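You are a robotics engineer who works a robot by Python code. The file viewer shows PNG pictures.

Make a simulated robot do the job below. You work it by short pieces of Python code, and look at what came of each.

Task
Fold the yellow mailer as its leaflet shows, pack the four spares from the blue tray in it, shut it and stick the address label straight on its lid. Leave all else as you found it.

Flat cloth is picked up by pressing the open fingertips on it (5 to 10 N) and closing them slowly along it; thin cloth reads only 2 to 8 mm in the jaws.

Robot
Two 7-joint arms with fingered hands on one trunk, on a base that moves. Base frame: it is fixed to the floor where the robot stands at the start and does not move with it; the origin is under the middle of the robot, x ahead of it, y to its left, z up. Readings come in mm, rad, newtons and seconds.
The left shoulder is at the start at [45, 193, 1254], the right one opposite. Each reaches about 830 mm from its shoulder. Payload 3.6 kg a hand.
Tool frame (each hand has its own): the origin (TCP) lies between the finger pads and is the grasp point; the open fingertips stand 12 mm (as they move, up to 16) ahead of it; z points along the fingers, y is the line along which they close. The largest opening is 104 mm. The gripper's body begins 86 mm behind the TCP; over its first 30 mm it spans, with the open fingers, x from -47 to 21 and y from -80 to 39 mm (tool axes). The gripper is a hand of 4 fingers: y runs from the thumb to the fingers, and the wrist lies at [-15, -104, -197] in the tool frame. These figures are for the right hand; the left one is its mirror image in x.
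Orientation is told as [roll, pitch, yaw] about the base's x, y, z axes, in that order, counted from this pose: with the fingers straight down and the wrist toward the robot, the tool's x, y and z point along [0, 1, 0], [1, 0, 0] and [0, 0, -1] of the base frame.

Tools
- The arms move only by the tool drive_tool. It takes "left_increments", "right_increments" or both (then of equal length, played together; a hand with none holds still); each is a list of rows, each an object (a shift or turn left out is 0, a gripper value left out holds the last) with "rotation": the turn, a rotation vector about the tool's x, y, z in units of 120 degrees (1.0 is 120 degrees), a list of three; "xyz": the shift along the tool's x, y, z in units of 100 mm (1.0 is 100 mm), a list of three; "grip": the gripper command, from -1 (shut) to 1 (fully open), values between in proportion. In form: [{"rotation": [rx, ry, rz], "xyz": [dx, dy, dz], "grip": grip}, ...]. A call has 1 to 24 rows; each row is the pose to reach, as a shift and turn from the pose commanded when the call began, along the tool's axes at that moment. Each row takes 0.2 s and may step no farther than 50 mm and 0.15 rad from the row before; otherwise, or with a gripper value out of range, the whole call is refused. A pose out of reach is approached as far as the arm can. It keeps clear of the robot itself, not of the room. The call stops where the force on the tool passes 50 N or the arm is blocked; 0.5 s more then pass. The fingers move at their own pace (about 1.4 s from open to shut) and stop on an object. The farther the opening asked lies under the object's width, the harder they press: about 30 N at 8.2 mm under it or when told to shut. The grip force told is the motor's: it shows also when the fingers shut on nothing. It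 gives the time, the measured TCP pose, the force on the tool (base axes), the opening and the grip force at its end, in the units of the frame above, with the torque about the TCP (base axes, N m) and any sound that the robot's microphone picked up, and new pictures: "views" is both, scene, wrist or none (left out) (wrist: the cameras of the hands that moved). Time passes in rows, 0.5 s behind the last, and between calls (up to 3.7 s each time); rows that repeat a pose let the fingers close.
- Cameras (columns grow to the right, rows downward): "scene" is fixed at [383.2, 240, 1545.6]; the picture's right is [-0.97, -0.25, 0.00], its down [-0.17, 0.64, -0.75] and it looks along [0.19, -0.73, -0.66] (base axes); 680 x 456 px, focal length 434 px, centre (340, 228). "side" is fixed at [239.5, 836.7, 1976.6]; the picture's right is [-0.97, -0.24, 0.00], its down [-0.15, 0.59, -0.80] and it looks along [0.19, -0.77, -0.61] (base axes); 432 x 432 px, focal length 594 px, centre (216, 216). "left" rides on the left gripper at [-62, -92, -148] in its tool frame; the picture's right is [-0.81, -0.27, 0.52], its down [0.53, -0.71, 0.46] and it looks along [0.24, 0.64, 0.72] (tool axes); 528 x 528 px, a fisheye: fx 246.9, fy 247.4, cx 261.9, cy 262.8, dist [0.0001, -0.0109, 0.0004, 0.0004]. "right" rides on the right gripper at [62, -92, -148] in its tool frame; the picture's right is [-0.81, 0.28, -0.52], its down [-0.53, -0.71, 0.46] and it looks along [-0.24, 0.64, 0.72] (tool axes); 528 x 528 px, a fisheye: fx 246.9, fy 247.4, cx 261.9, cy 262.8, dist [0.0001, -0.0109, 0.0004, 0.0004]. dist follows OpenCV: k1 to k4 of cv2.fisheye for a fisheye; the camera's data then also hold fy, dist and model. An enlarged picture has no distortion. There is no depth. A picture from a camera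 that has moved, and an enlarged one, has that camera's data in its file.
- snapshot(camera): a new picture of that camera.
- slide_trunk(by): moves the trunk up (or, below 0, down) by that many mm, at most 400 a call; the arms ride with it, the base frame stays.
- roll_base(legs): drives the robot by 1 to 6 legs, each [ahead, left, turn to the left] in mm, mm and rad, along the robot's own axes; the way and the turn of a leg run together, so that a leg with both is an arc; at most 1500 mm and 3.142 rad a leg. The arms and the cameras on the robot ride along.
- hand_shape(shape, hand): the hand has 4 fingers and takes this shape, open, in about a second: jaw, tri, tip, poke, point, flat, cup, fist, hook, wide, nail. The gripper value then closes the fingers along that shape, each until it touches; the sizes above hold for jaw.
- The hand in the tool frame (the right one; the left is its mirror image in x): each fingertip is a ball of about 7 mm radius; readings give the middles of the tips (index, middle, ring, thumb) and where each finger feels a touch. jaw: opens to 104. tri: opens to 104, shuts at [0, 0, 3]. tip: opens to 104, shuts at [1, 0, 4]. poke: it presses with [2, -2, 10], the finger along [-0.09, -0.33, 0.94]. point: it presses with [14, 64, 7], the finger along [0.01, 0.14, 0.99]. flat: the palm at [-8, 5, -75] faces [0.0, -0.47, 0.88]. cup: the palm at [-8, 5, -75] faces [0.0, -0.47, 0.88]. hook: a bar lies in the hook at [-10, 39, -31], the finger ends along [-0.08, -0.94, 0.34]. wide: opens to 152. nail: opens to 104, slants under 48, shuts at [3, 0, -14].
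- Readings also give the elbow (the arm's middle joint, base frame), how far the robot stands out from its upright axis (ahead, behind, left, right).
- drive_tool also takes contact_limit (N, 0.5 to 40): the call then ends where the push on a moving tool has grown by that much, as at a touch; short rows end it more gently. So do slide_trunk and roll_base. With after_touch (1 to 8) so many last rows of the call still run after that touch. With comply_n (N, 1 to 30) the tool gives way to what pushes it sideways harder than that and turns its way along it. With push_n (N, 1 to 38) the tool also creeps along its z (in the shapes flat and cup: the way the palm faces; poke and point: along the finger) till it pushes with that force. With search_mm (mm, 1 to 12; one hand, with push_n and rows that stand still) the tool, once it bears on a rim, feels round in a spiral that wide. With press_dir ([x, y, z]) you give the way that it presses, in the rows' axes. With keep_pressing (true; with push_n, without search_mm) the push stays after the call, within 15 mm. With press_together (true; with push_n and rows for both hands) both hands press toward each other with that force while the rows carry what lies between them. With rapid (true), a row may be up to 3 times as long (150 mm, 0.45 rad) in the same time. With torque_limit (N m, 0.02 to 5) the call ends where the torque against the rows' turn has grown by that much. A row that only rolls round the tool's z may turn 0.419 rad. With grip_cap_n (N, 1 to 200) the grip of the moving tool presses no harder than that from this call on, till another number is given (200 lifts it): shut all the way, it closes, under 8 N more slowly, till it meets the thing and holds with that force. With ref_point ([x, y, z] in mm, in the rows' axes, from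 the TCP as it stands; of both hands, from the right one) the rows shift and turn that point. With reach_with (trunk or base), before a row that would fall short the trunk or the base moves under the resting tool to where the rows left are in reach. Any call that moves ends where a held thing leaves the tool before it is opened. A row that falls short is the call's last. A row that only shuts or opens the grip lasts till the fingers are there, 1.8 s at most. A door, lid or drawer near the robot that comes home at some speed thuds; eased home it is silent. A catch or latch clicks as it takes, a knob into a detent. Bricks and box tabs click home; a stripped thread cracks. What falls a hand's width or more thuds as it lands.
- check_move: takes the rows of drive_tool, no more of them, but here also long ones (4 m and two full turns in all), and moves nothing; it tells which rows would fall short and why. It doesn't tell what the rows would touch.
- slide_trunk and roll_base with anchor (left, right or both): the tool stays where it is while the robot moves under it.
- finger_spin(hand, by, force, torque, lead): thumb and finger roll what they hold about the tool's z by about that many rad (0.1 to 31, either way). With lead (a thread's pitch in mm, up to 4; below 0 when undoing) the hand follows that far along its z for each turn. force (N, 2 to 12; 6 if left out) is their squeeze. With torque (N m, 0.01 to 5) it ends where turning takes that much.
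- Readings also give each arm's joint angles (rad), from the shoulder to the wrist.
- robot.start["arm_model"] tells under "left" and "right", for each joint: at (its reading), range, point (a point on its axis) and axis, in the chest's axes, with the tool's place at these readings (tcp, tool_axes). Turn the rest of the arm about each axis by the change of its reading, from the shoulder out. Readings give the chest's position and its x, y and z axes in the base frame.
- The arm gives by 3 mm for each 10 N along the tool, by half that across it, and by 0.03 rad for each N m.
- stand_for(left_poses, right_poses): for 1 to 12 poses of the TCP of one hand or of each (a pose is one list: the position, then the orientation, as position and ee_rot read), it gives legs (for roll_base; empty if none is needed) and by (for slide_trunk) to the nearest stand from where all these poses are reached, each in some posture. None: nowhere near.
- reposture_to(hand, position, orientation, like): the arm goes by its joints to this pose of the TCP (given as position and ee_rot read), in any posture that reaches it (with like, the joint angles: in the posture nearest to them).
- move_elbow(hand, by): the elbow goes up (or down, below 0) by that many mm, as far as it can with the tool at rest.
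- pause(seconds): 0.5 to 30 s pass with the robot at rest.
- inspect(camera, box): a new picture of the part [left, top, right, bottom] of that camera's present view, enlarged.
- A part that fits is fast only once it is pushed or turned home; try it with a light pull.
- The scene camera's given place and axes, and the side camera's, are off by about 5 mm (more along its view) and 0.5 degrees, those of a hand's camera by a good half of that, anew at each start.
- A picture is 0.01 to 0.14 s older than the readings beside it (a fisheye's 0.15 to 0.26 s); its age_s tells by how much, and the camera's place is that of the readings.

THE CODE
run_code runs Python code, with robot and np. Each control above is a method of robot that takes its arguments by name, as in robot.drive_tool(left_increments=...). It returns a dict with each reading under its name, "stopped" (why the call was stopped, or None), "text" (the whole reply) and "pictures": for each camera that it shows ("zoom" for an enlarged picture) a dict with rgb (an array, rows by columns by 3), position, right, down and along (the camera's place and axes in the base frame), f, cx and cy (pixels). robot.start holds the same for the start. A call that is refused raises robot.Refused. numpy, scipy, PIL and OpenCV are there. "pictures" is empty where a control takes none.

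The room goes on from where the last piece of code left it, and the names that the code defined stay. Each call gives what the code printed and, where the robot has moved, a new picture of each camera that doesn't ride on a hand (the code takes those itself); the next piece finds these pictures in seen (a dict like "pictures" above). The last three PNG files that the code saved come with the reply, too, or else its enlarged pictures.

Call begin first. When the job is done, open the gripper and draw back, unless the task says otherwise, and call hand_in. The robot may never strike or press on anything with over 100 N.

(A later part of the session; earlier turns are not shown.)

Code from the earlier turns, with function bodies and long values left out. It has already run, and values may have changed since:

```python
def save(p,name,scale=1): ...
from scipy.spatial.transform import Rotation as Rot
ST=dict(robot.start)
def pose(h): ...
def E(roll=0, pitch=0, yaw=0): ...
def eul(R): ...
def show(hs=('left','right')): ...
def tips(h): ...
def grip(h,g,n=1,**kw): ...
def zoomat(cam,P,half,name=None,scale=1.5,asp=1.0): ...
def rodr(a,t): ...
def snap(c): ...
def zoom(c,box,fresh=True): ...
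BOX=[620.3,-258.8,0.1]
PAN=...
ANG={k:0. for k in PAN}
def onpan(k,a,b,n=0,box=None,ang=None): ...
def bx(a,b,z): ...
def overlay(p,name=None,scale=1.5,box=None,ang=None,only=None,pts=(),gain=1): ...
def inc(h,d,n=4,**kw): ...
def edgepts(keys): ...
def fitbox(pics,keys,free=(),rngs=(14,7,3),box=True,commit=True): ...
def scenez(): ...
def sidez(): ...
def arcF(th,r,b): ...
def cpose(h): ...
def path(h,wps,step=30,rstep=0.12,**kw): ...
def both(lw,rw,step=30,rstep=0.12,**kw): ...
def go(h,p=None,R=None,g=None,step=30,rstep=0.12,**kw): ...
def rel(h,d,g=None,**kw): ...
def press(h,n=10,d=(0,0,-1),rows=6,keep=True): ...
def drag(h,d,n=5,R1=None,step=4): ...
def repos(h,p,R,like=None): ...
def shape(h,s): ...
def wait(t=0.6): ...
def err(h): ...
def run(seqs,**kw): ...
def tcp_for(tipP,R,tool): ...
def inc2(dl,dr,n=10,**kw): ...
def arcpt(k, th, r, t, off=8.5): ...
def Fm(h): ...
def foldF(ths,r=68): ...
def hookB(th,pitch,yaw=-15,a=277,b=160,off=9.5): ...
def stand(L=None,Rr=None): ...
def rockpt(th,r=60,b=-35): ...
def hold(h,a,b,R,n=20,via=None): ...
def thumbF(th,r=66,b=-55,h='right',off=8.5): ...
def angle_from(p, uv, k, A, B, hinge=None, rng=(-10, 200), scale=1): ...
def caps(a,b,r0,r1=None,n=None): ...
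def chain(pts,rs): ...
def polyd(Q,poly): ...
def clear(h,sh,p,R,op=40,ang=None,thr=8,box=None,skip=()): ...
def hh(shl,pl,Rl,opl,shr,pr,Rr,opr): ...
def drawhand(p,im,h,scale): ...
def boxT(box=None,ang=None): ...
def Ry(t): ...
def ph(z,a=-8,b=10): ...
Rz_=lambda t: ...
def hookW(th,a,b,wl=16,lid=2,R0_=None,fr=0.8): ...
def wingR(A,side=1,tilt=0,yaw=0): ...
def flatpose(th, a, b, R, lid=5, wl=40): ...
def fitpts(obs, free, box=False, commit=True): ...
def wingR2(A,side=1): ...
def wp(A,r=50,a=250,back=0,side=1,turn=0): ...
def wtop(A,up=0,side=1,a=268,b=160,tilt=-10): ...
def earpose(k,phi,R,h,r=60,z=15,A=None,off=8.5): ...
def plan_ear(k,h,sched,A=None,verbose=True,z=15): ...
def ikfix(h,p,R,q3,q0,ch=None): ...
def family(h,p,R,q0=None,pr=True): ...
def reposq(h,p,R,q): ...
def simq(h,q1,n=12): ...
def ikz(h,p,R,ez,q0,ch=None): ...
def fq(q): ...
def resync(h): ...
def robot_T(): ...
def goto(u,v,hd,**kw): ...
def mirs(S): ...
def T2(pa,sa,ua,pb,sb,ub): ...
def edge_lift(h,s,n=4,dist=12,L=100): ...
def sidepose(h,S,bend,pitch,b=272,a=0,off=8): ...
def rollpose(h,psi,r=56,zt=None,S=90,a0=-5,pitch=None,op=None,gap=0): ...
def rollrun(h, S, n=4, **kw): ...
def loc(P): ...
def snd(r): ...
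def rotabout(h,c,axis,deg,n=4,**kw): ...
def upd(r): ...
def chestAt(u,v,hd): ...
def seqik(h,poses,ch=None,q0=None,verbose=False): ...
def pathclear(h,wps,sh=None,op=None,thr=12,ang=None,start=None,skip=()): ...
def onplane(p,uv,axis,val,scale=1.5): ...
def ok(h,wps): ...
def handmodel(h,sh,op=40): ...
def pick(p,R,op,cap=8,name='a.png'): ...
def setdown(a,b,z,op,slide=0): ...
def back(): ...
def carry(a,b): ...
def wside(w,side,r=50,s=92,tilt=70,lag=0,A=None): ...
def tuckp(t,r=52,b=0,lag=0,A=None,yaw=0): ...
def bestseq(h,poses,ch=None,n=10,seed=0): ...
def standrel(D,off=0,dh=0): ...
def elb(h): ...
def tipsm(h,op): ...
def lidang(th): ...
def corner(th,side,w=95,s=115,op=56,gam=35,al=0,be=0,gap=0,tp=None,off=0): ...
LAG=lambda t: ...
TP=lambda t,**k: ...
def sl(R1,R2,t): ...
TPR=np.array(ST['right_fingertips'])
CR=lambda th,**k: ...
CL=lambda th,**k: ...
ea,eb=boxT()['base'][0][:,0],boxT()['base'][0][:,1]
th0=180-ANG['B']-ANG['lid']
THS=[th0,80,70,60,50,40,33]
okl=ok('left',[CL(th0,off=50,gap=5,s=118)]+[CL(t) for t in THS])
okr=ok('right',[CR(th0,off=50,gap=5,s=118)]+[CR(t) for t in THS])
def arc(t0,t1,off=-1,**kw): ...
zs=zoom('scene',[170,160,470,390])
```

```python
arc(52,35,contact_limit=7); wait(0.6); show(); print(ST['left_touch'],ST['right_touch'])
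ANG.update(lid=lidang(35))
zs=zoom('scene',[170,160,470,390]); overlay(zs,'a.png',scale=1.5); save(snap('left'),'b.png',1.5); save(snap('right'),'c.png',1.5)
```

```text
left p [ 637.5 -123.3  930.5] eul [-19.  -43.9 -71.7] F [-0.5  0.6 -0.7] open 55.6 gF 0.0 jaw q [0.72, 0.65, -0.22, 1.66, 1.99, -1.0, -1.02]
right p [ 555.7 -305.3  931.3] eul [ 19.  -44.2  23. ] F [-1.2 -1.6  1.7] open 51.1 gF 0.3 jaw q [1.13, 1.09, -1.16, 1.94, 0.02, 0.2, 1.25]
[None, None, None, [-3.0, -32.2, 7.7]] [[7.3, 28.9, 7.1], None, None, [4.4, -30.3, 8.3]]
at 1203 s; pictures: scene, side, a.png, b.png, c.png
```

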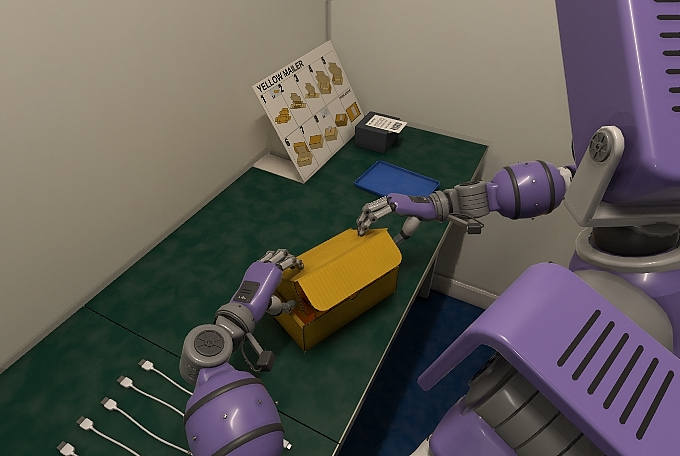

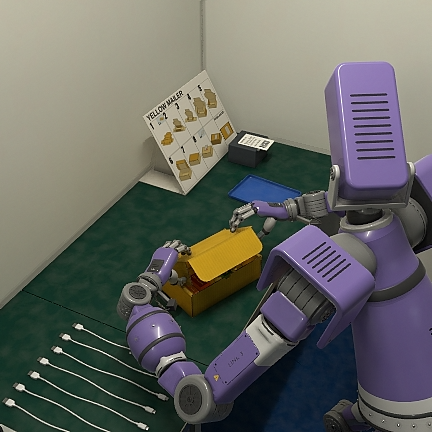

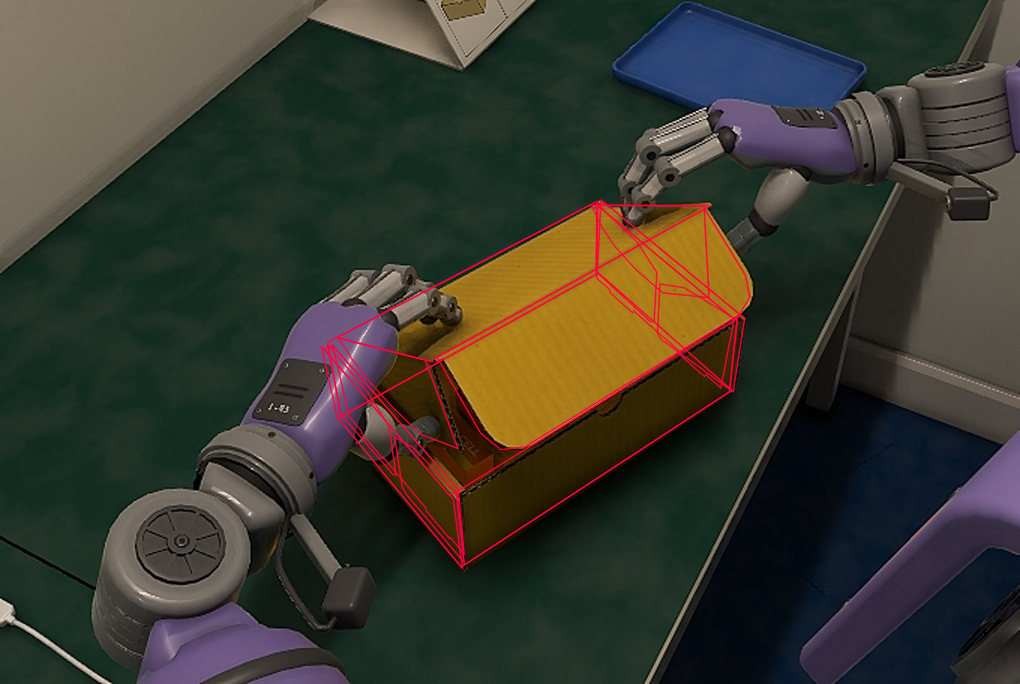

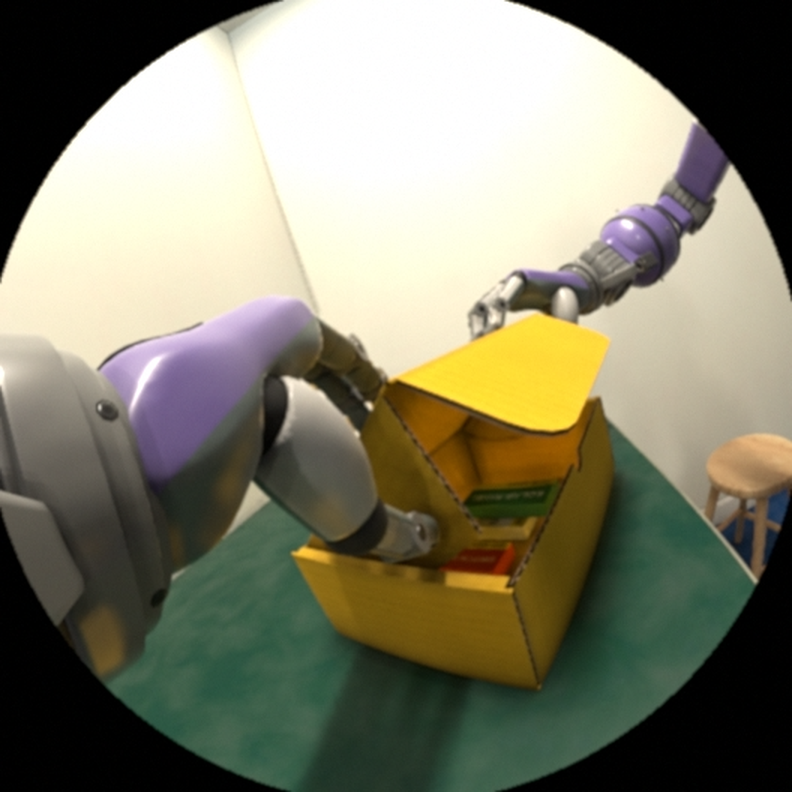

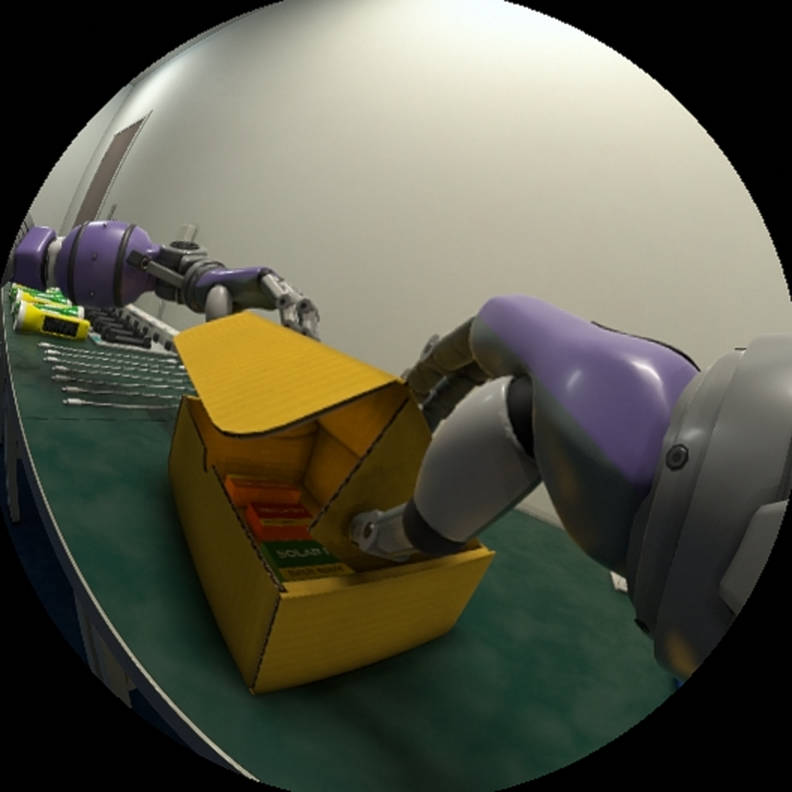

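```python
both([CL(35,s=113,off=13,gap=-0.5)],[CR(35,s=113,off=13)],step=3); wait(0.5); show(); print(ST['left_touch'],ST['right_touch'])
ANG.update(wL=89,wR=89)
def cornerF(th,t,b=0,gam=38,al=0,be=0,gap=0,off=0,tp=None):
    A={'lid':lidang(th),'tuck':t}; T=boxT(ang=A); es,ebb,nin=T['lid'][0].T; inw=-es
    g=np.radians(gam); z=np.cos(g)*inw+np.sin(g)*nin; y=np.sin(g)*inw-np.cos(g)*nin; R=np.stack([np.cross(y,z),y,z],1)
    R=R@rodr(np.array([0,1.,0]),np.radians(al))@rodr(np.array([0,0,1.]),np.radians(be))
    tp=TPR if tp is None else tp; W=tp@R.T
    F=onpan('lid',313,b,0,ang=A); nw=-T['tuck'][0][:,2]; j=np.argmax(W[:3]@nin)
    M=np.array([ebb,nw,-nin]); rhs=np.array([ebb@(F-W[3]),nw@(F-W[3])+8.3+off,-nin@(F-W[j])+8.3+gap]); p=np.linalg.solve(M,rhs)
    cornerF.info=dict(r=round(float((p+W[3]-F)@T['tuck'][0][:,0])),fin=int(j),fs=round(float(155+(p+W[j]-F)@es)),thumb=np.round(loc(p+W[3])).tolist())
    return p,R
SQ=[(35,69),(33,85),(31,106),(22,104)]
for al in (0,20,35,50):
    ps=[cornerF(a_,t_,b=10,al=al) for a_,t_ in SQ]
    n,m,qs=bestseq('right',ps,n=6)
    print(al,n,m,eul(ps[0][1]),cornerF.info,[np.round(q,1).tolist() for q in qs[::3]],seqik('right',ps))
for roll in (-10,-25,-40):
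  for yw in (-90,-70):
    Rb=E(roll,0,yw+BOX[2]); pb=tcp_for(bx(89.5,25,45),Rb,[-6,7,4])
    print(roll,yw,seqik('left',[(pb+[0,0,70],Rb),(pb,Rb)]),clear('left','jaw',pb,Rb,0,thr=15))
```

```text
left p [ 642.  -110.3  932. ] eul [-19.  -44.  -71.7] F [-0.5  0.9  0.3] open 55.8 gF 0.1 jaw q [0.71, 0.67, -0.19, 1.63, 2.01, -1.03, -1.04]
right p [ 550.6 -318.9  930.2] eul [ 19. -44.  23.] F [ 0.5 -0.8  0.7] open 56.5 gF 0.2 jaw q [1.11, 1.12, -1.14, 1.93, 0.03, 0.24, 1.24]
[[-6.9, 29.9, 6.2], None, None, None] [[8.1, 30.1, 6.7], None, None, None]
0 4 0.24 [ -0.  -17.  -24.2] {'r': 45, 'fin': 0, 'fs': 108, 'thumb': [-78.0, 10.0, 93.0]} [[2.3, 0.1, -2.1, 2.2, -2.4, 1.6, -0.8], [2.3, -0.1, -2.3, 2.1, -2.6, 1.7, -0.6]] [(0.0, 0.21, 906), (0.0, 0.26, 901), (0.0, 0.31, 899), (0.0, 0.38, 886)]
20 4 0.19 [ 20.  -17.  -24.2] {'r': 43, 'fin': 2, 'fs': 104, 'thumb': [-77.0, 10.0, 96.0]} [[0.8, 0.2, -0.8, 2.3, -0.2, -1.6, 1.0], [0.6, 0.2, -0.8, 2.2, -0.5, -1.2, 1.0]] [(0.0, 0.19, 946), (0.0, 0.23, 910), (0.0, 0.27, 903), (0.0, 0.28, 889)]
35 4 0.17 [ 35.  -17.  -24.2] {'r': 38, 'fin': 2, 'fs': 100, 'thumb': [-77.0, 10.0, 100.0]} [[0.8, 0.4, -0.8, 2.3, 0.0, -1.3, 1.2], [0.6, 0.4, -0.8, 2.2, -0.3, -0.9, 1.2]] [(0.0, 0.17, 940), (0.0, 0.21, 924), (0.0, 0.25, 916), (0.0, 0.28, 900)]
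50 4 0.22 [ 50.  -17.  -24.2] {'r': 35, 'fin': 2, 'fs': 96, 'thumb': [-76.0, 10.0, 104.0]} [[0.6, 0.4, -0.6, 2.3, 0.2, -0.9, 1.2], [0.5, 0.4, -0.6, 2.2, -0.0, -0.5, 1.1]] [(0.0, 0.22, 926), (0.0, 0.26, 916), (0.0, 0.31, 911), (0.0, 0.35, 901)]
-10 -90 [(16.0, 0.34, 1135), (32.2, 0.34, 1100)] {'index-B': 3, 'index-lid': 4, 'itip-B': 2, 'thumb-B': 8, 'thumb-lid': 10, 'ttip-B': 7}
-10 -70 [(0.0, 0.65, 1103), (0.0, 0.6, 1075)] {'index-B': 2, 'index-lid': 6, 'itip-B': 2, 'thumb-B': -1, 'thumb-lid': -1, 'ttip-B': 0, 'ttip-lid': 11}
-25 -90 [(75.8, 0.21, 1137), (93.2, 0.28, 1105)] {'index-B': 6, 'index-lid': 12, 'itip-B': 2, 'thumb-B': 12, 'ttip-B': 7}
-25 -70 [(25.7, 0.34, 1124), (44.8, 0.34, 1090)] {'index-B': 5, 'index-lid': 13, 'itip-B': 2, 'thumb-B': 3, 'thumb-lid': 8, 'ttip-B': 2, 'ttip-lid': 15}
-40 -90 [(131.2, 0.05, 1138), (153.3, 0.11, 1110)] {'index-B': 8, 'itip-B': 2, 'mid-B': 15, 'ttip-B': 6}
-40 -70 [(75.8, 0.25, 1122), (97.7, 0.27, 1091)] {'index-B': 8, 'itip-B': 2, 'mid-B': 14, 'thumb-B': 6, 'ttip-B': 1}
at 1205 s; pictures: scene, side
```

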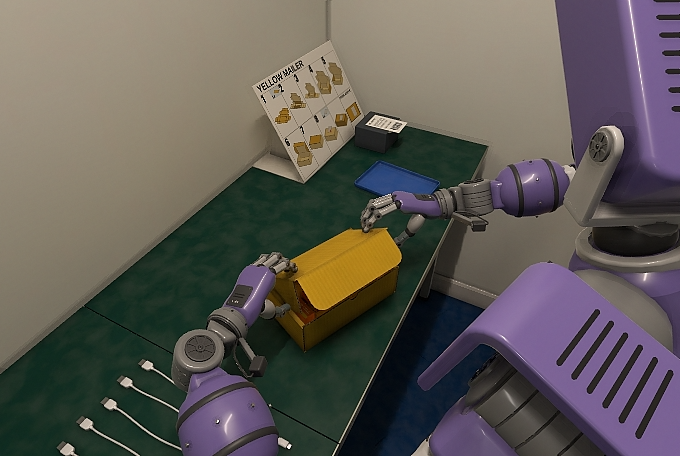

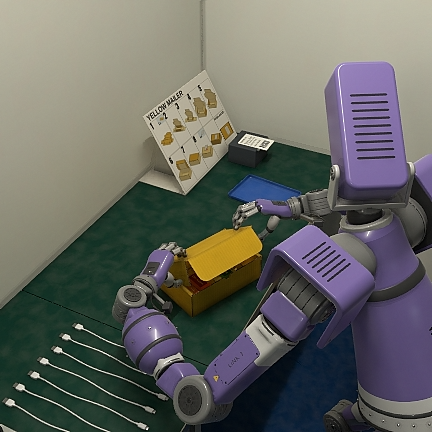

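```python
def backstop(R,b=25,z=50,gap=0.5,sh='jaw'):
    S=np.concatenate([v for k,v in handmodel('left',sh,0).items() if k in('itip','ttip','mid','index','thumb')]); T=boxT()
    p=tcp_for(bx(100,b,z),R,[0,0,4]); n=T['B'][0][:,2]
    for i in range(6):
        d=polyd((S[:,:3]@R.T+p-T['B'][1])@T['B'][0],PAN['B'][2])-S[:,3]-1.3
        p=p-ea*(d.min()-gap)
    j=d.argmin(); return p,np.round(loc(R@S[j,:3]+p))
for roll,pit,yw in [(-10,0,-70),(0,0,-70),(0,0,-80),(0,5,-70),(5,5,-70),(10,0,-80),(10,5,-80),(0,8,-60)]:
    Rb=Rot.from_rotvec(eb*np.radians(pit)).as_matrix()@E(roll,0,yw+BOX[2]); pb,c=backstop(Rb)
    print(roll,pit,yw,c,seqik('left',[(pb+[0,0,70],Rb),(pb,Rb)]),clear('left','jaw',pb,Rb,0,thr=10),hh('jaw',pb,Rb,0,'jaw',*cornerF(31,106,b=10),56))
p,R=cpose('right')
for al in (0,20,35):
    c0=cornerF(35,69,b=10,al=al,off=8,gap=14)
    w=[(p-eb*15+[0,0,25]+ea*5,R),(p-eb*10+[0,0,75],sl(R,c0[1],0.3)),(c0[0]+[0,0,40]-eb*40,sl(R,c0[1],0.85)),c0]+[cornerF(a_,t_,b=10,al=al) for a_,t_ in SQ]
    print(al,pathclear('right',w[:4],thr=8),ok('right',w),hh('jaw',*pose('left'),56,'jaw',*w[4],56))
```

```text
-10 0 -70 [92. 45. 78.] [(0.0, 0.65, 1106), (0.0, 0.59, 1078)] {'index-B': 4, 'index-lid': 6, 'itip-B': 3, 'thumb-B': 1, 'thumb-lid': 1, 'ttip-B': 1, 'ttip-lid': 6} 76
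0 0 -70 [92. 44. 78.] [(0.0, 0.76, 1095), (0.0, 0.71, 1062)] {'index-B': 6, 'index-lid': 7, 'itip-B': 6, 'thumb-B': 1, 'thumb-lid': 1, 'ttip-B': 3, 'ttip-lid': 8} 55
0 0 -80 [91. 12. 77.] [(0.0, 0.69, 1103), (0.0, 0.65, 1071)] {'index-B': 1, 'index-lid': 1, 'itip-B': 2, 'thumb-B': 1, 'thumb-lid': 1, 'ttip-B': 2, 'ttip-lid': 7} 74
0 5 -70 [92. 44. 79.] [(0.0, 0.71, 1105), (0.0, 0.65, 1072)] {'index-B': 5, 'index-lid': 6, 'itip-B': 5, 'thumb-B': 1, 'thumb-lid': 1, 'ttip-B': 2, 'ttip-lid': 7} 62
5 5 -70 [92. 43. 79.] [(0.0, 0.76, 1100), (0.0, 0.7, 1066)] {'index-B': 6, 'index-lid': 7, 'itip-B': 6, 'thumb-B': 1, 'thumb-lid': 1, 'ttip-B': 3, 'ttip-lid': 7} 51
10 0 -80 [91. 46. 83.] [(0.0, 0.8, 1089), (0.0, 0.75, 1055)] {'index-B': 1, 'index-lid': 1, 'itip-B': 5, 'thumb-B': 1, 'thumb-lid': 1, 'ttip-B': 5, 'ttip-lid': 9} 61
10 5 -80 [90.  9. 83.] [(0.0, 0.75, 1098), (0.0, 0.71, 1064)] {'index-B': 1, 'index-lid': 1, 'itip-B': 3, 'thumb-B': 1, 'thumb-lid': 1, 'ttip-B': 3, 'ttip-lid': 8} 65
0 8 -60 [92. 42. 79.] [(0.0, 0.73, 1105), (0.0, 0.67, 1072)] {'index-B': 9, 'itip-B': 8, 'thumb-B': 1, 'thumb-lid': 1, 'ttip-B': 2, 'ttip-lid': 6} 48
0 {'ttip-tuck': 8} True 63
20 {'ttip-tuck': 8} True 64
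35 {'ttip-tuck': 7} True 64
at 1205 s; pictures: scene, side
```

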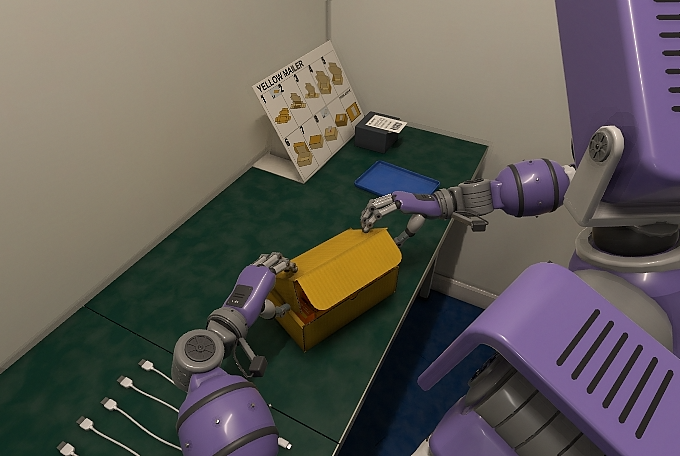

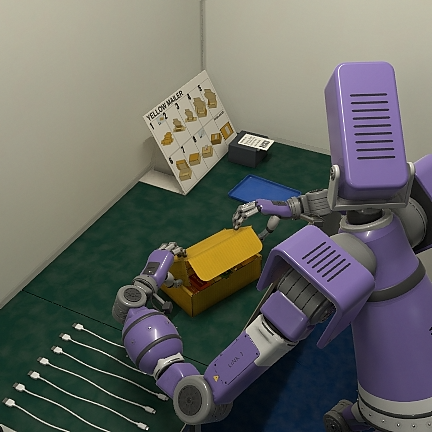

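```python
FK=dict(b=12,al=8)
p,R=cpose('right'); c0=cornerF(35,69,off=8,gap=14,**FK)
w=[(p-eb*15+[0,0,25]+ea*5,R),(p-eb*10+[0,0,75],sl(R,c0[1],0.3)),(c0[0]+[0,0,40]-eb*40,sl(R,c0[1],0.85)),c0]
if ok('right',w+[cornerF(a_,t_,**FK) for a_,t_ in SQ]):
    path('right',w[:1],step=8); path('right',w[1:3],step=20); wait(0.6); show(); print(ST['left_touch'],elb('right'))
    zs=zoom('scene',[170,160,470,390]); zd=sidez()
    x=fitbox([zs,zd],['base','SL','SR','lid','tuck','F'],free=('lid','tuck'),rngs=(5,3,3),commit=False)
    overlay(zs,'a.png',scale=1.5); overlay(snap('left'),'b.png',1.5,only=['lid','tuck','F','SL'])
```

```text
left p [ 641.9 -110.4  932. ] eul [-19.1 -43.9 -71.5] F [-0.8  0.3  1.2] open 55.7 gF 0.1 jaw q [0.71, 0.66, -0.19, 1.63, 2.01, -1.03, -1.04]
right p [ 554.7 -228.6 1011.7] eul [ 10.9 -20.5 -17.4] F [-0.1  0.4  0. ] open 56.5 gF 0.0 jaw q [1.67, 0.59, -1.4, 2.41, 0.33, -1.68, 1.61]
[[-6.9, 29.8, 7.1], None, None, None] [ 317.5 -507.4 1105.2]
fit [ 612.9 -221.8  -23.6   54.3   68.5] n [34, 17] rms 0.25
at 1209 s; pictures: scene, side, a.png, b.png
```

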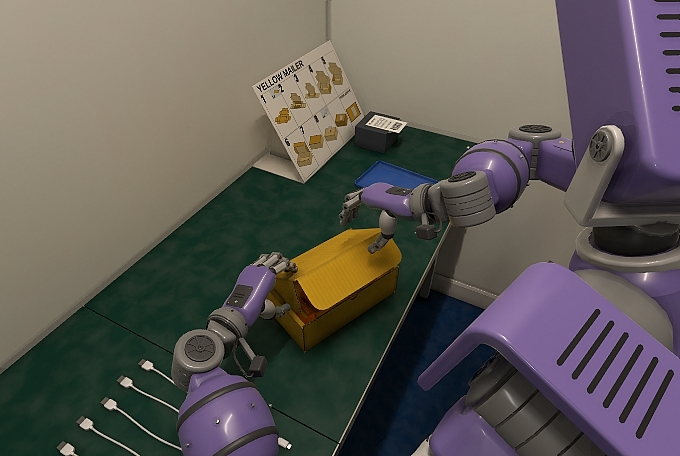

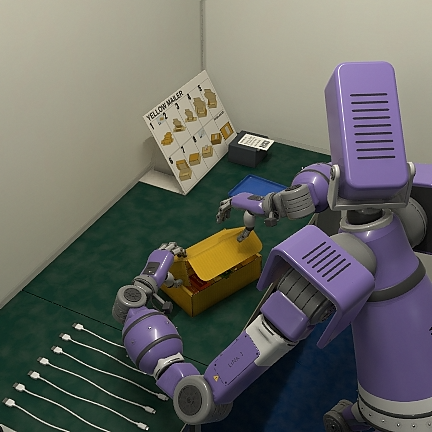

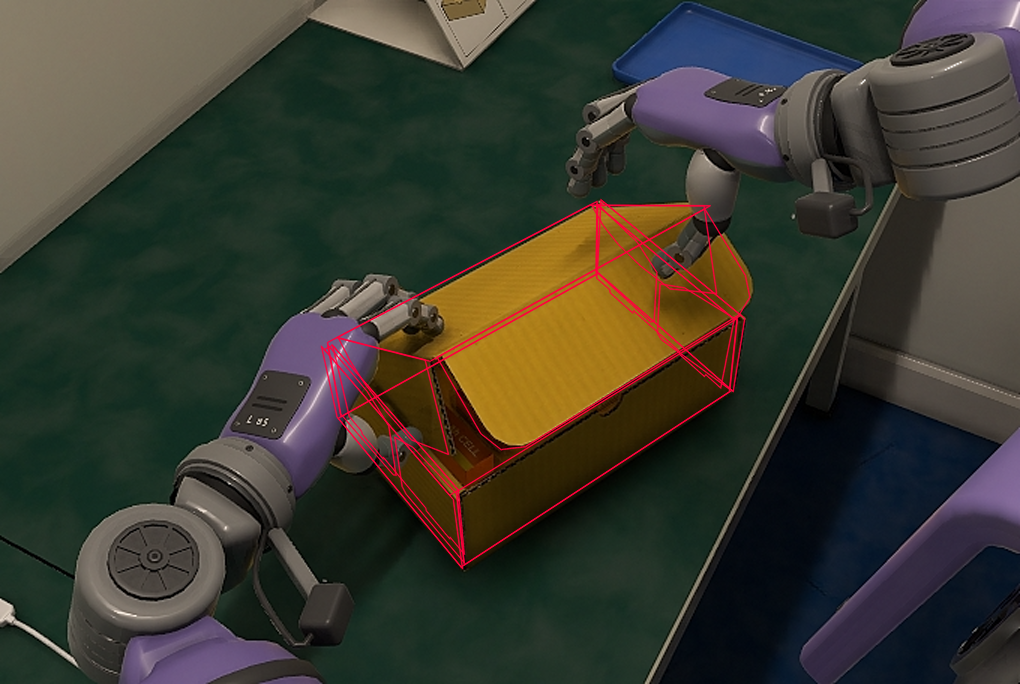

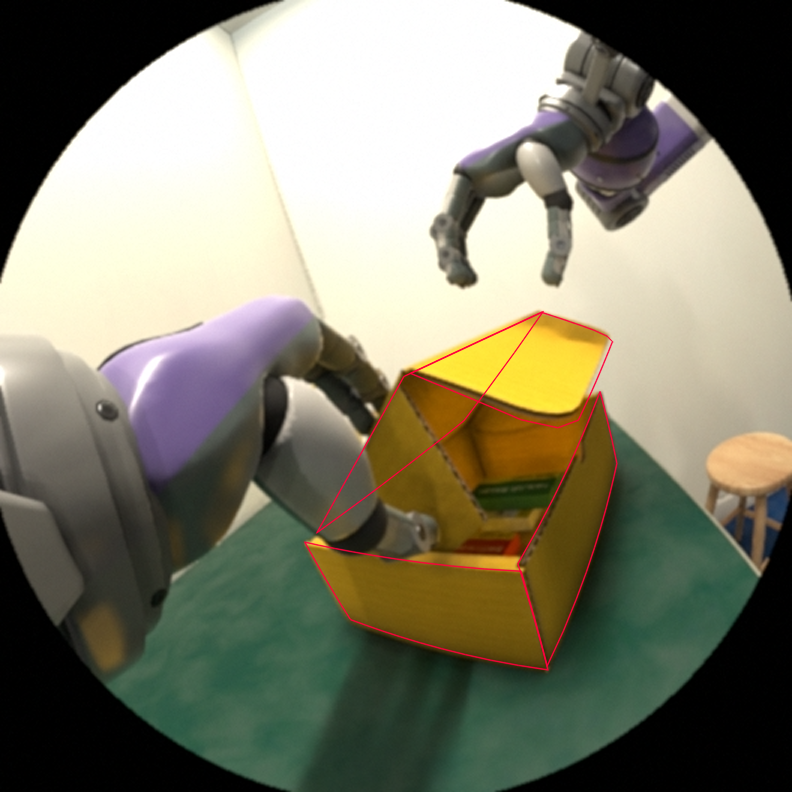

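```python
ANG['tuck']=65
path('right',[cornerF(35,65,off=6,gap=14,**FK)],step=12); path('right',[cornerF(34.5,68,off=0,gap=0,**FK)],step=3); wait(0.6); show(); print(ST['left_touch'],ST['right_touch'],cornerF.info)
ANG['tuck']=68
Rb=E(0,0,-80+BOX[2]); pb,c=backstop(Rb,b=12,z=50,gap=0.5); print(c)
p,R=cpose('left')
w=[(p+eb*25+[0,0,15]+ea*8,R),(p+eb*45+[0,0,40]+ea*40,sl(R,Rb,0.3)),(pb+[0,0,85]+eb*70+ea*15,Rb),(pb+[0,0,55]+ea*14,Rb),(pb+ea*14,Rb)]
print(pathclear('left',w[:3],thr=10),pathclear('left',w[3:],op=0,thr=10,start=w[2]),[hh('jaw',*x_,30,'jaw',*pose('right'),56) for x_ in w])
if ST['right_touch'] and any(ST['right_touch'][:3]) or True:
  if ok('left',w+[(pb,Rb)]):
    path('left',w[:1],step=6); path('left',w[1:3],step=20); grip('left',-1,n=2,grip_cap_n=25); path('left',w[3:],step=15,contact_limit=3); wait(0.6); show(); print(ST['left_touch'],ST['right_touch'])
    zs=zoom('scene',[170,160,470,390]); overlay(zs,'a.png',scale=1.5); overlay(snap('left'),'b.png',1.5,only=['lid','tuck','F','SL']); overlay(snap('right'),'c.png',1.5,only=['lid','tuck','F','SL','SR'])
```

```text
left p [ 641.9 -110.3  931.8] eul [-19.1 -44.1 -71.6] F [ 0.5  0.1 -0.4] open 55.8 gF 0.0 jaw q [0.71, 0.66, -0.19, 1.63, 2.01, -1.03, -1.04]
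right p [ 566. -188.  958.] eul [  8.  -17.5 -24.6] F [ 0.6 -0.4  0.9] open 56.2 gF 0.1 jaw q [1.62, 0.34, -1.52, 2.23, 0.23, -1.86, 1.73]
None [None, [-12.5, 30.3, 7.9], None, [-3.2, -36.4, 10.6]] {'r': 53, 'fin': 1, 'fs': 138, 'thumb': [-96.0, 12.0, 145.0]}
[91. -1. 77.]
{'index-lid': 8, 'index-wL': 9, 'itip-lid': 6, 'itip-wL': 9} {} [91, 116, 124, 91, 78]
left p [ 720.4 -259.1  852.7] eul [  -0.2   -0.3 -104.3] F [-0.2 -1.   0.1] open 0.1 gF 25.0 jaw q [1.57, 0.12, -0.82, 0.65, 1.37, -1.31, -1.22]
right p [ 566.1 -188.   958.1] eul [  7.8 -17.6 -24.5] F [ 0.3 -0.1  0.7] open 55.6 gF 0.0 jaw q [1.62, 0.34, -1.52, 2.23, 0.23, -1.86, 1.73]
None [None, [-11.9, 29.3, 8.5], None, [-2.6, -35.4, 9.6]]
at 1226 s; pictures: scene, side, a.png, b.png, c.png
```

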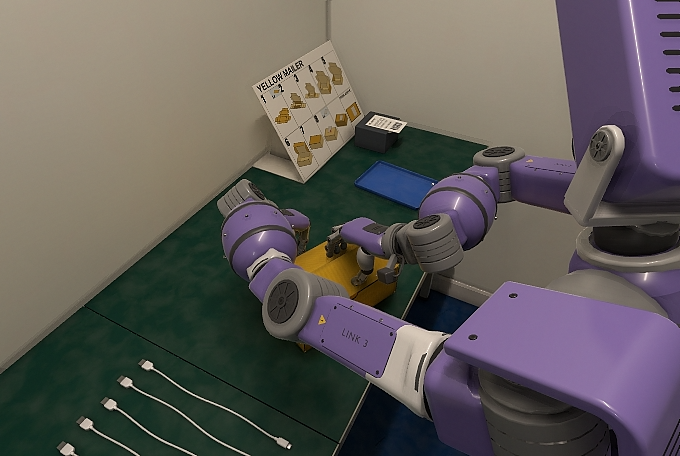

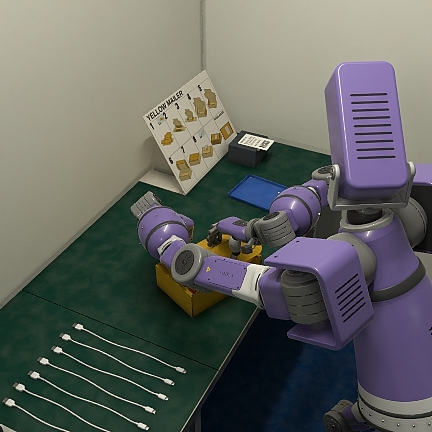

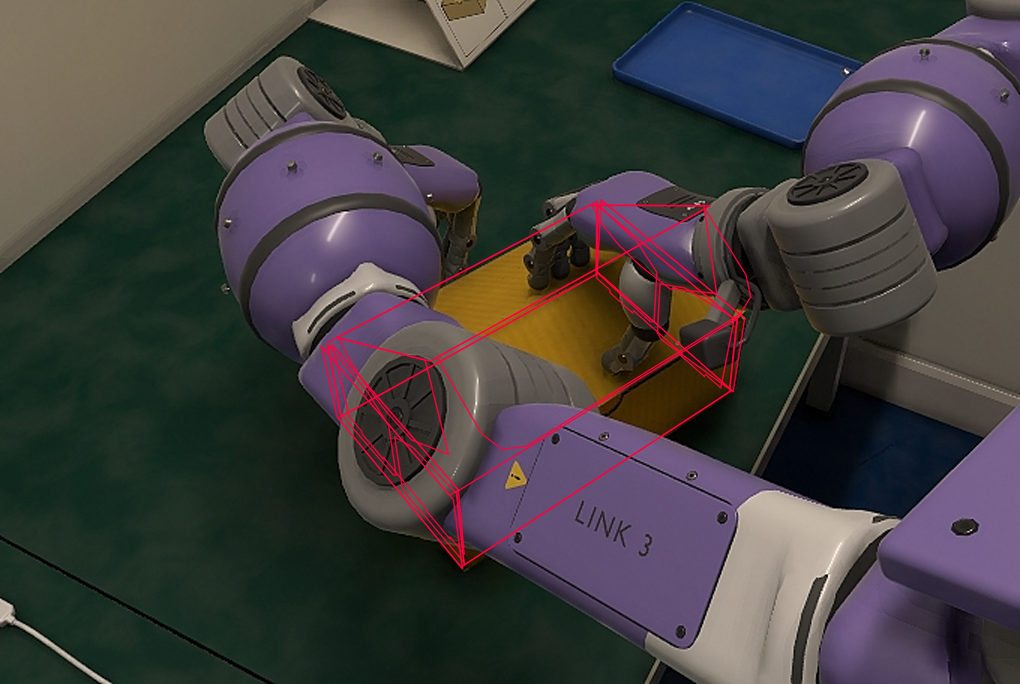

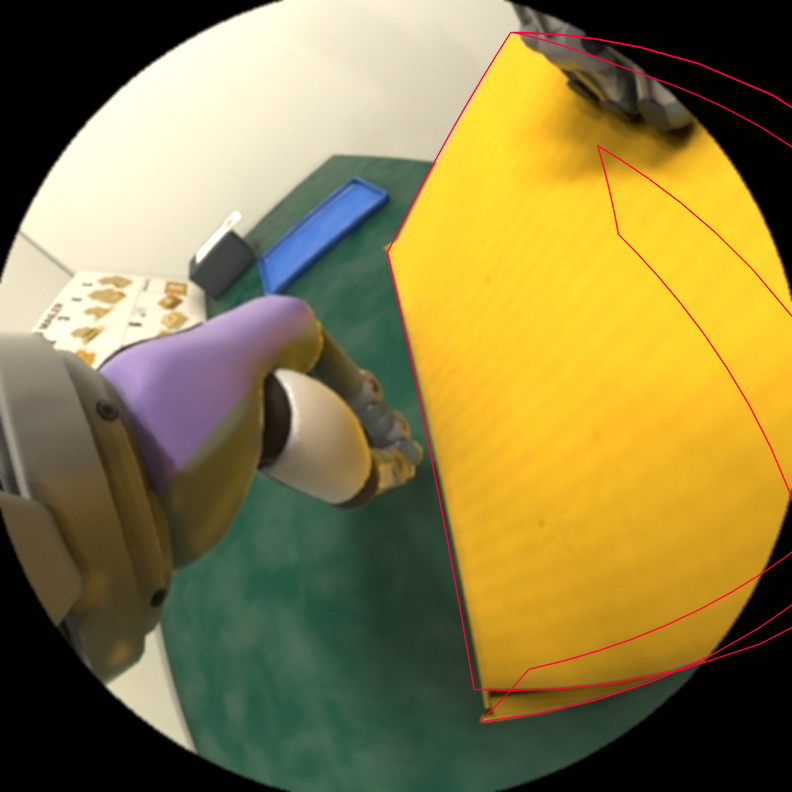

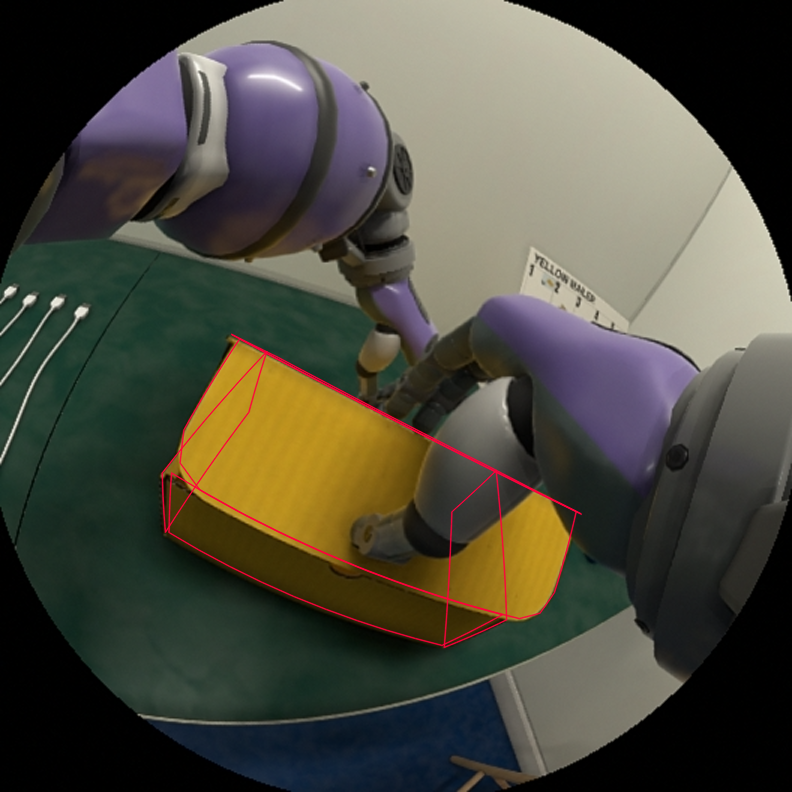

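```python
go('left',pb+ea*5,Rb,step=3); wait(0.4); print(ST['left_touch'])
for d in (3,1,-1,-2.5,-4):
    go('left',pb+ea*d,Rb,step=2); wait(0.5); print(d,ST['left_touch'],Fm('left'))
    if ST['left_touch'] and any(t is not None and abs(t[0])>0 for t in ST['left_touch']): break
overlay(snap('left'),'b.png',1.5,only=['lid','tuck','F','SL'])
```

```text
Traceback (most recent call last):
  File "code226", line 1, in <module>
    go('left',pb+ea*5,Rb,step=3); wait(0.4); print(ST['left_touch'])
                                  ~~~~^^^^^
  File "code23", line 41, in wait
    def wait(t=0.6): return upd(robot.pause(seconds=t))
                                ~~~~~~~~~~~^^^^^^^^^^^
Refused: 0.4 is not a number from 0.5 to 30
at 1227 s; pictures: scene, side
```

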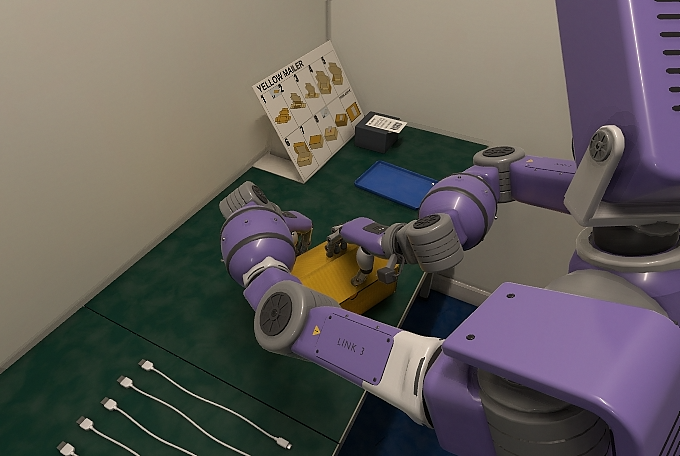

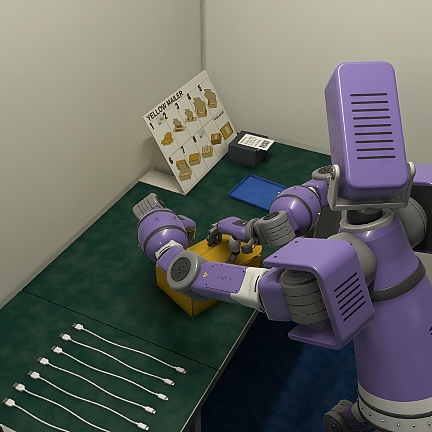

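```python
for d in (3,1,-1,-2.5,-4):
    go('left',pb+ea*d,Rb,step=2); wait(0.6); print(d,ST['left_touch'],Fm('left'))
    if ST['left_touch'] and any(t is not None for t in ST['left_touch']): break
overlay(snap('left'),'b.png',1.5,only=['lid','tuck','F','SL'])
```

```text
3 None [ 0.7 -0.5 -0.4]
1 None [-0.5 -0.1 -0.4]
-1 None [-0.1 -0.   0.9]
-2.5 [[-14.8, 11.0, -15.0], None, None, None] [-0.6  0.2  0.9]
at 1232 s; pictures: scene, side, b.png
```

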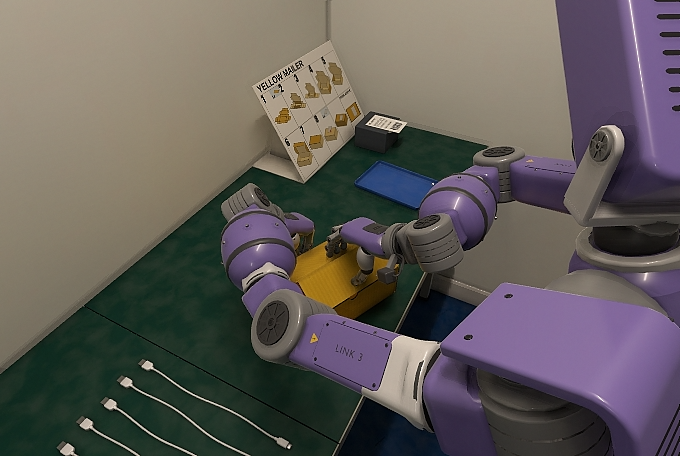

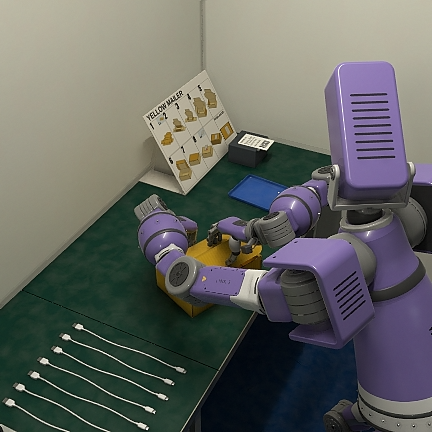

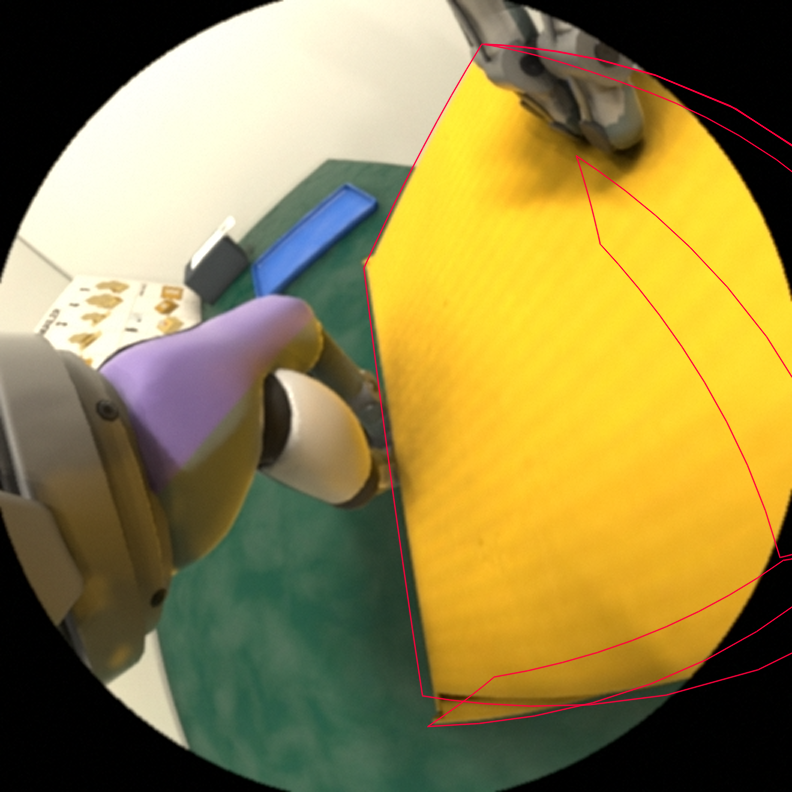

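```python
FK=dict(b=8,al=8)
seq=[(*cornerF(th_,t_,**FK),None) for th_,t_ in zip(np.linspace(34.5,29.5,15),np.linspace(70,104,15))]
run({'right':seq},contact_limit=10); wait(0.6); show(); print(ST['left_touch'],ST['right_touch'],cornerF.info)
ANG.update(tuck=104,lid=lidang(29.5))
pr_=snap('right'); overlay(pr_,'a.png',1.5,only=['lid','tuck','F','SL','SR'])
z1=zoomat('right',bx(-79,60,82),75,'b.png',scale=1.6)
zs=zoom('scene',[250,240,410,360]); save(zs,'c.png',1.4)
```

```text
left p [ 704.9 -250.8  855.6] eul [  -0.2   -0.3 -104.3] F [ 0.8 -0.  -0.5] open 0.1 gF 24.8 jaw q [1.51, 0.21, -0.87, 0.85, 1.4, -1.3, -1.11]
right p [ 580.6 -199.2  930.9] eul [  7.7 -22.6 -24.3] F [-2.8  3.2  2.4] open 57.1 gF 0.1 jaw q [1.59, 0.37, -1.62, 2.17, 0.07, -1.77, 1.76]
[[-15.1, 11.0, -14.8], None, None, None] [None, [-11.0, 29.5, 7.8], None, [0.1, -31.3, 7.1]] {'r': 45, 'fin': 1, 'fs': 107, 'thumb': [-75.0, 8.0, 114.0]}
at 1236 s; pictures: scene, side, a.png, b.png, c.png
```

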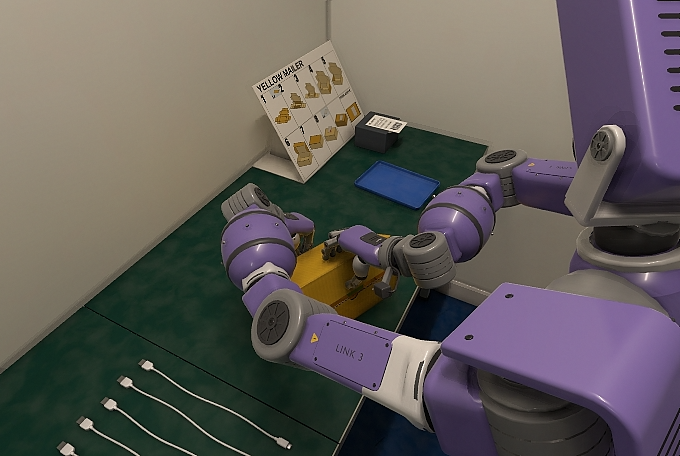

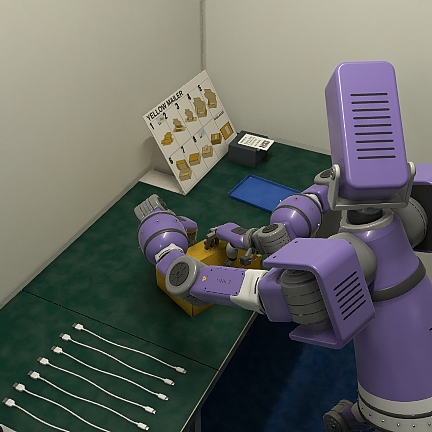

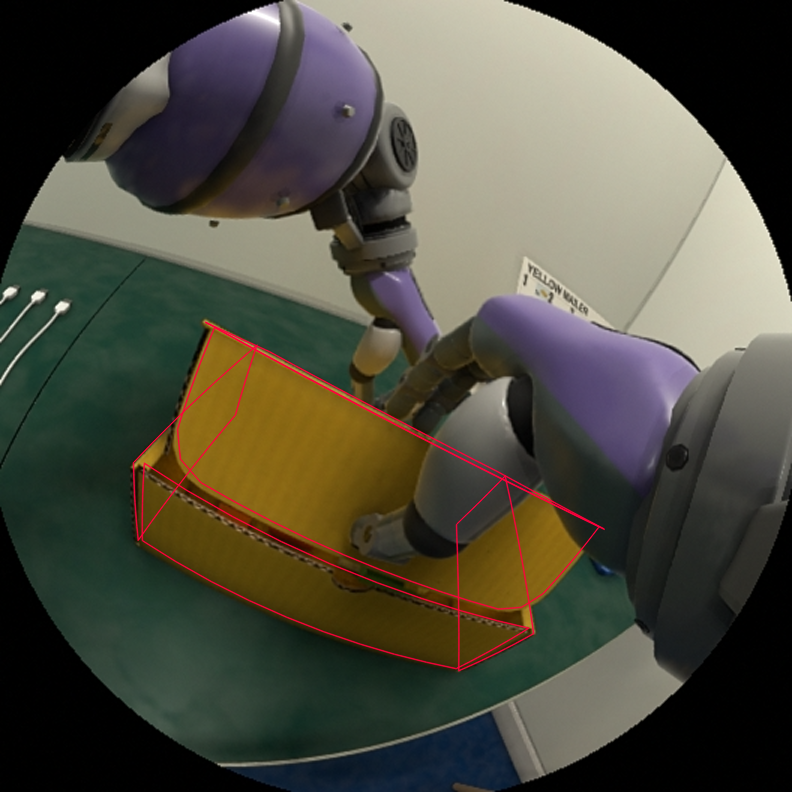

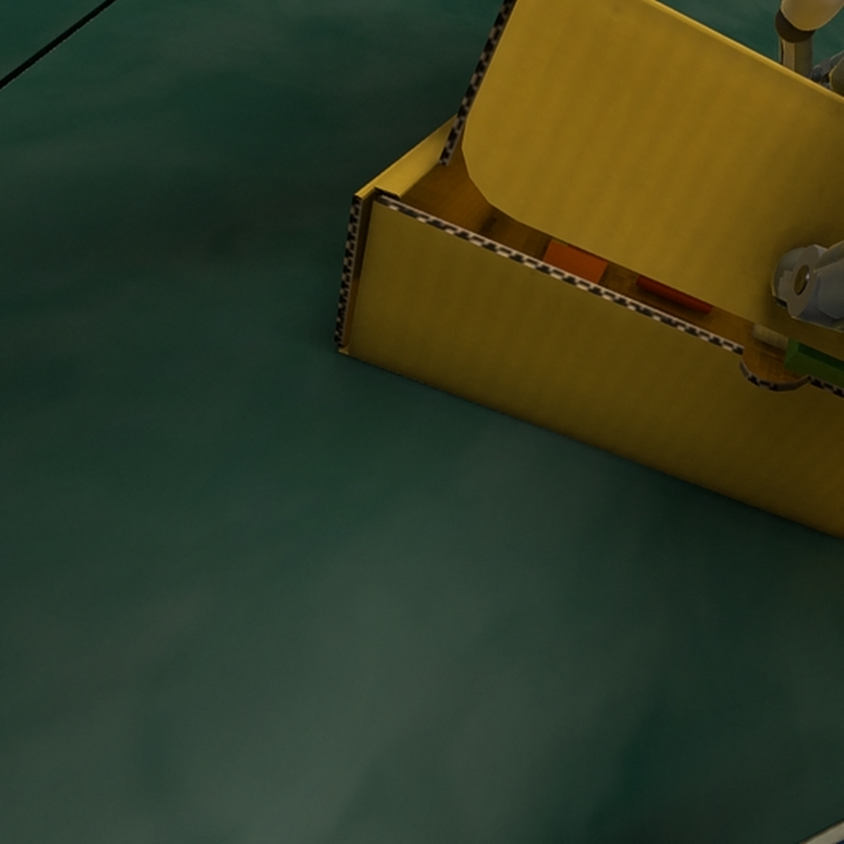

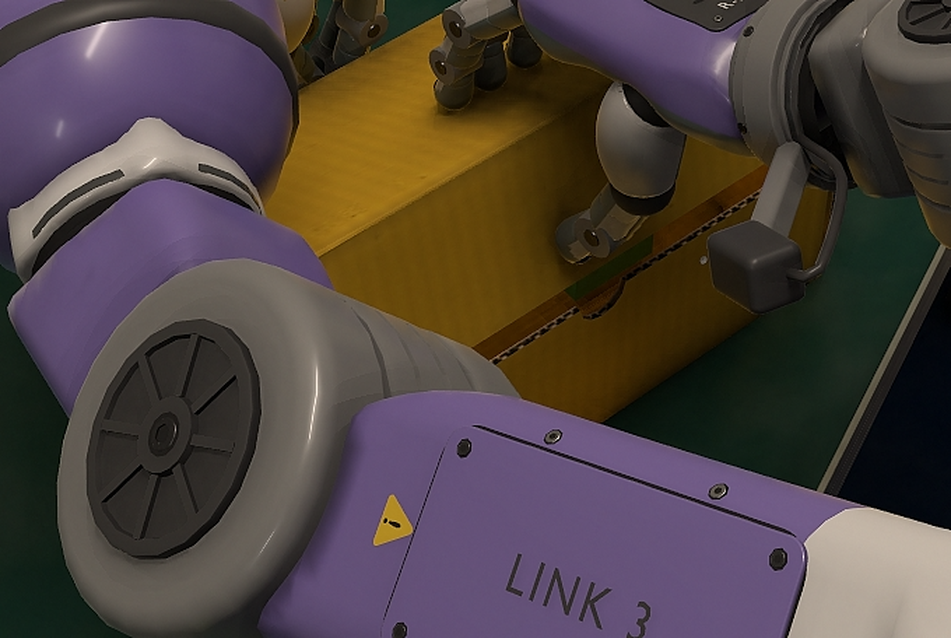

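```python
seq=[(*cornerF(th_,t_,**FK),None) for th_,t_ in [(29,105),(28.2,105.5),(27.4,105.5),(26.6,105.5),(25.8,105.5),(25,105.5),(24.2,105.5)]]
run({'right':seq},contact_limit=4); wait(0.6); show(); print(ST['left_touch'],ST['right_touch'],cornerF.info)
ANG.update(tuck=105,lid=lidang(24.2))
pr_=snap('right'); overlay(pr_,'a.png',1.5,only=['lid','tuck','F','SL','SR'])
z1=zoomat('right',bx(-79,60,82),75,'b.png',scale=1.6)
zs=zoom('scene',[280,260,400,340]); save(zs,'c.png',1.4)
```

```text
left p [ 705.  -250.9  855.5] eul [  -0.2   -0.3 -104.3] F [ 0.3 -0.5 -0.1] open 0.1 gF 25.0 jaw q [1.51, 0.21, -0.87, 0.85, 1.4, -1.3, -1.11]
right p [ 578.1 -197.   920.6] eul [  7.8 -27.9 -24.4] F [-1.7  2.   3. ] open 57.4 gF 0.0 jaw q [1.56, 0.36, -1.7, 2.16, -0.08, -1.78, 1.79]
[[-15.7, 11.0, -15.6], None, None, None] [None, [-11.2, 30.8, 8.2], None, [-1.5, -31.6, 5.9]] {'r': 45, 'fin': 1, 'fs': 106, 'thumb': [-76.0, 8.0, 99.0]}
at 1239 s; pictures: scene, side, a.png, b.png, c.png
```

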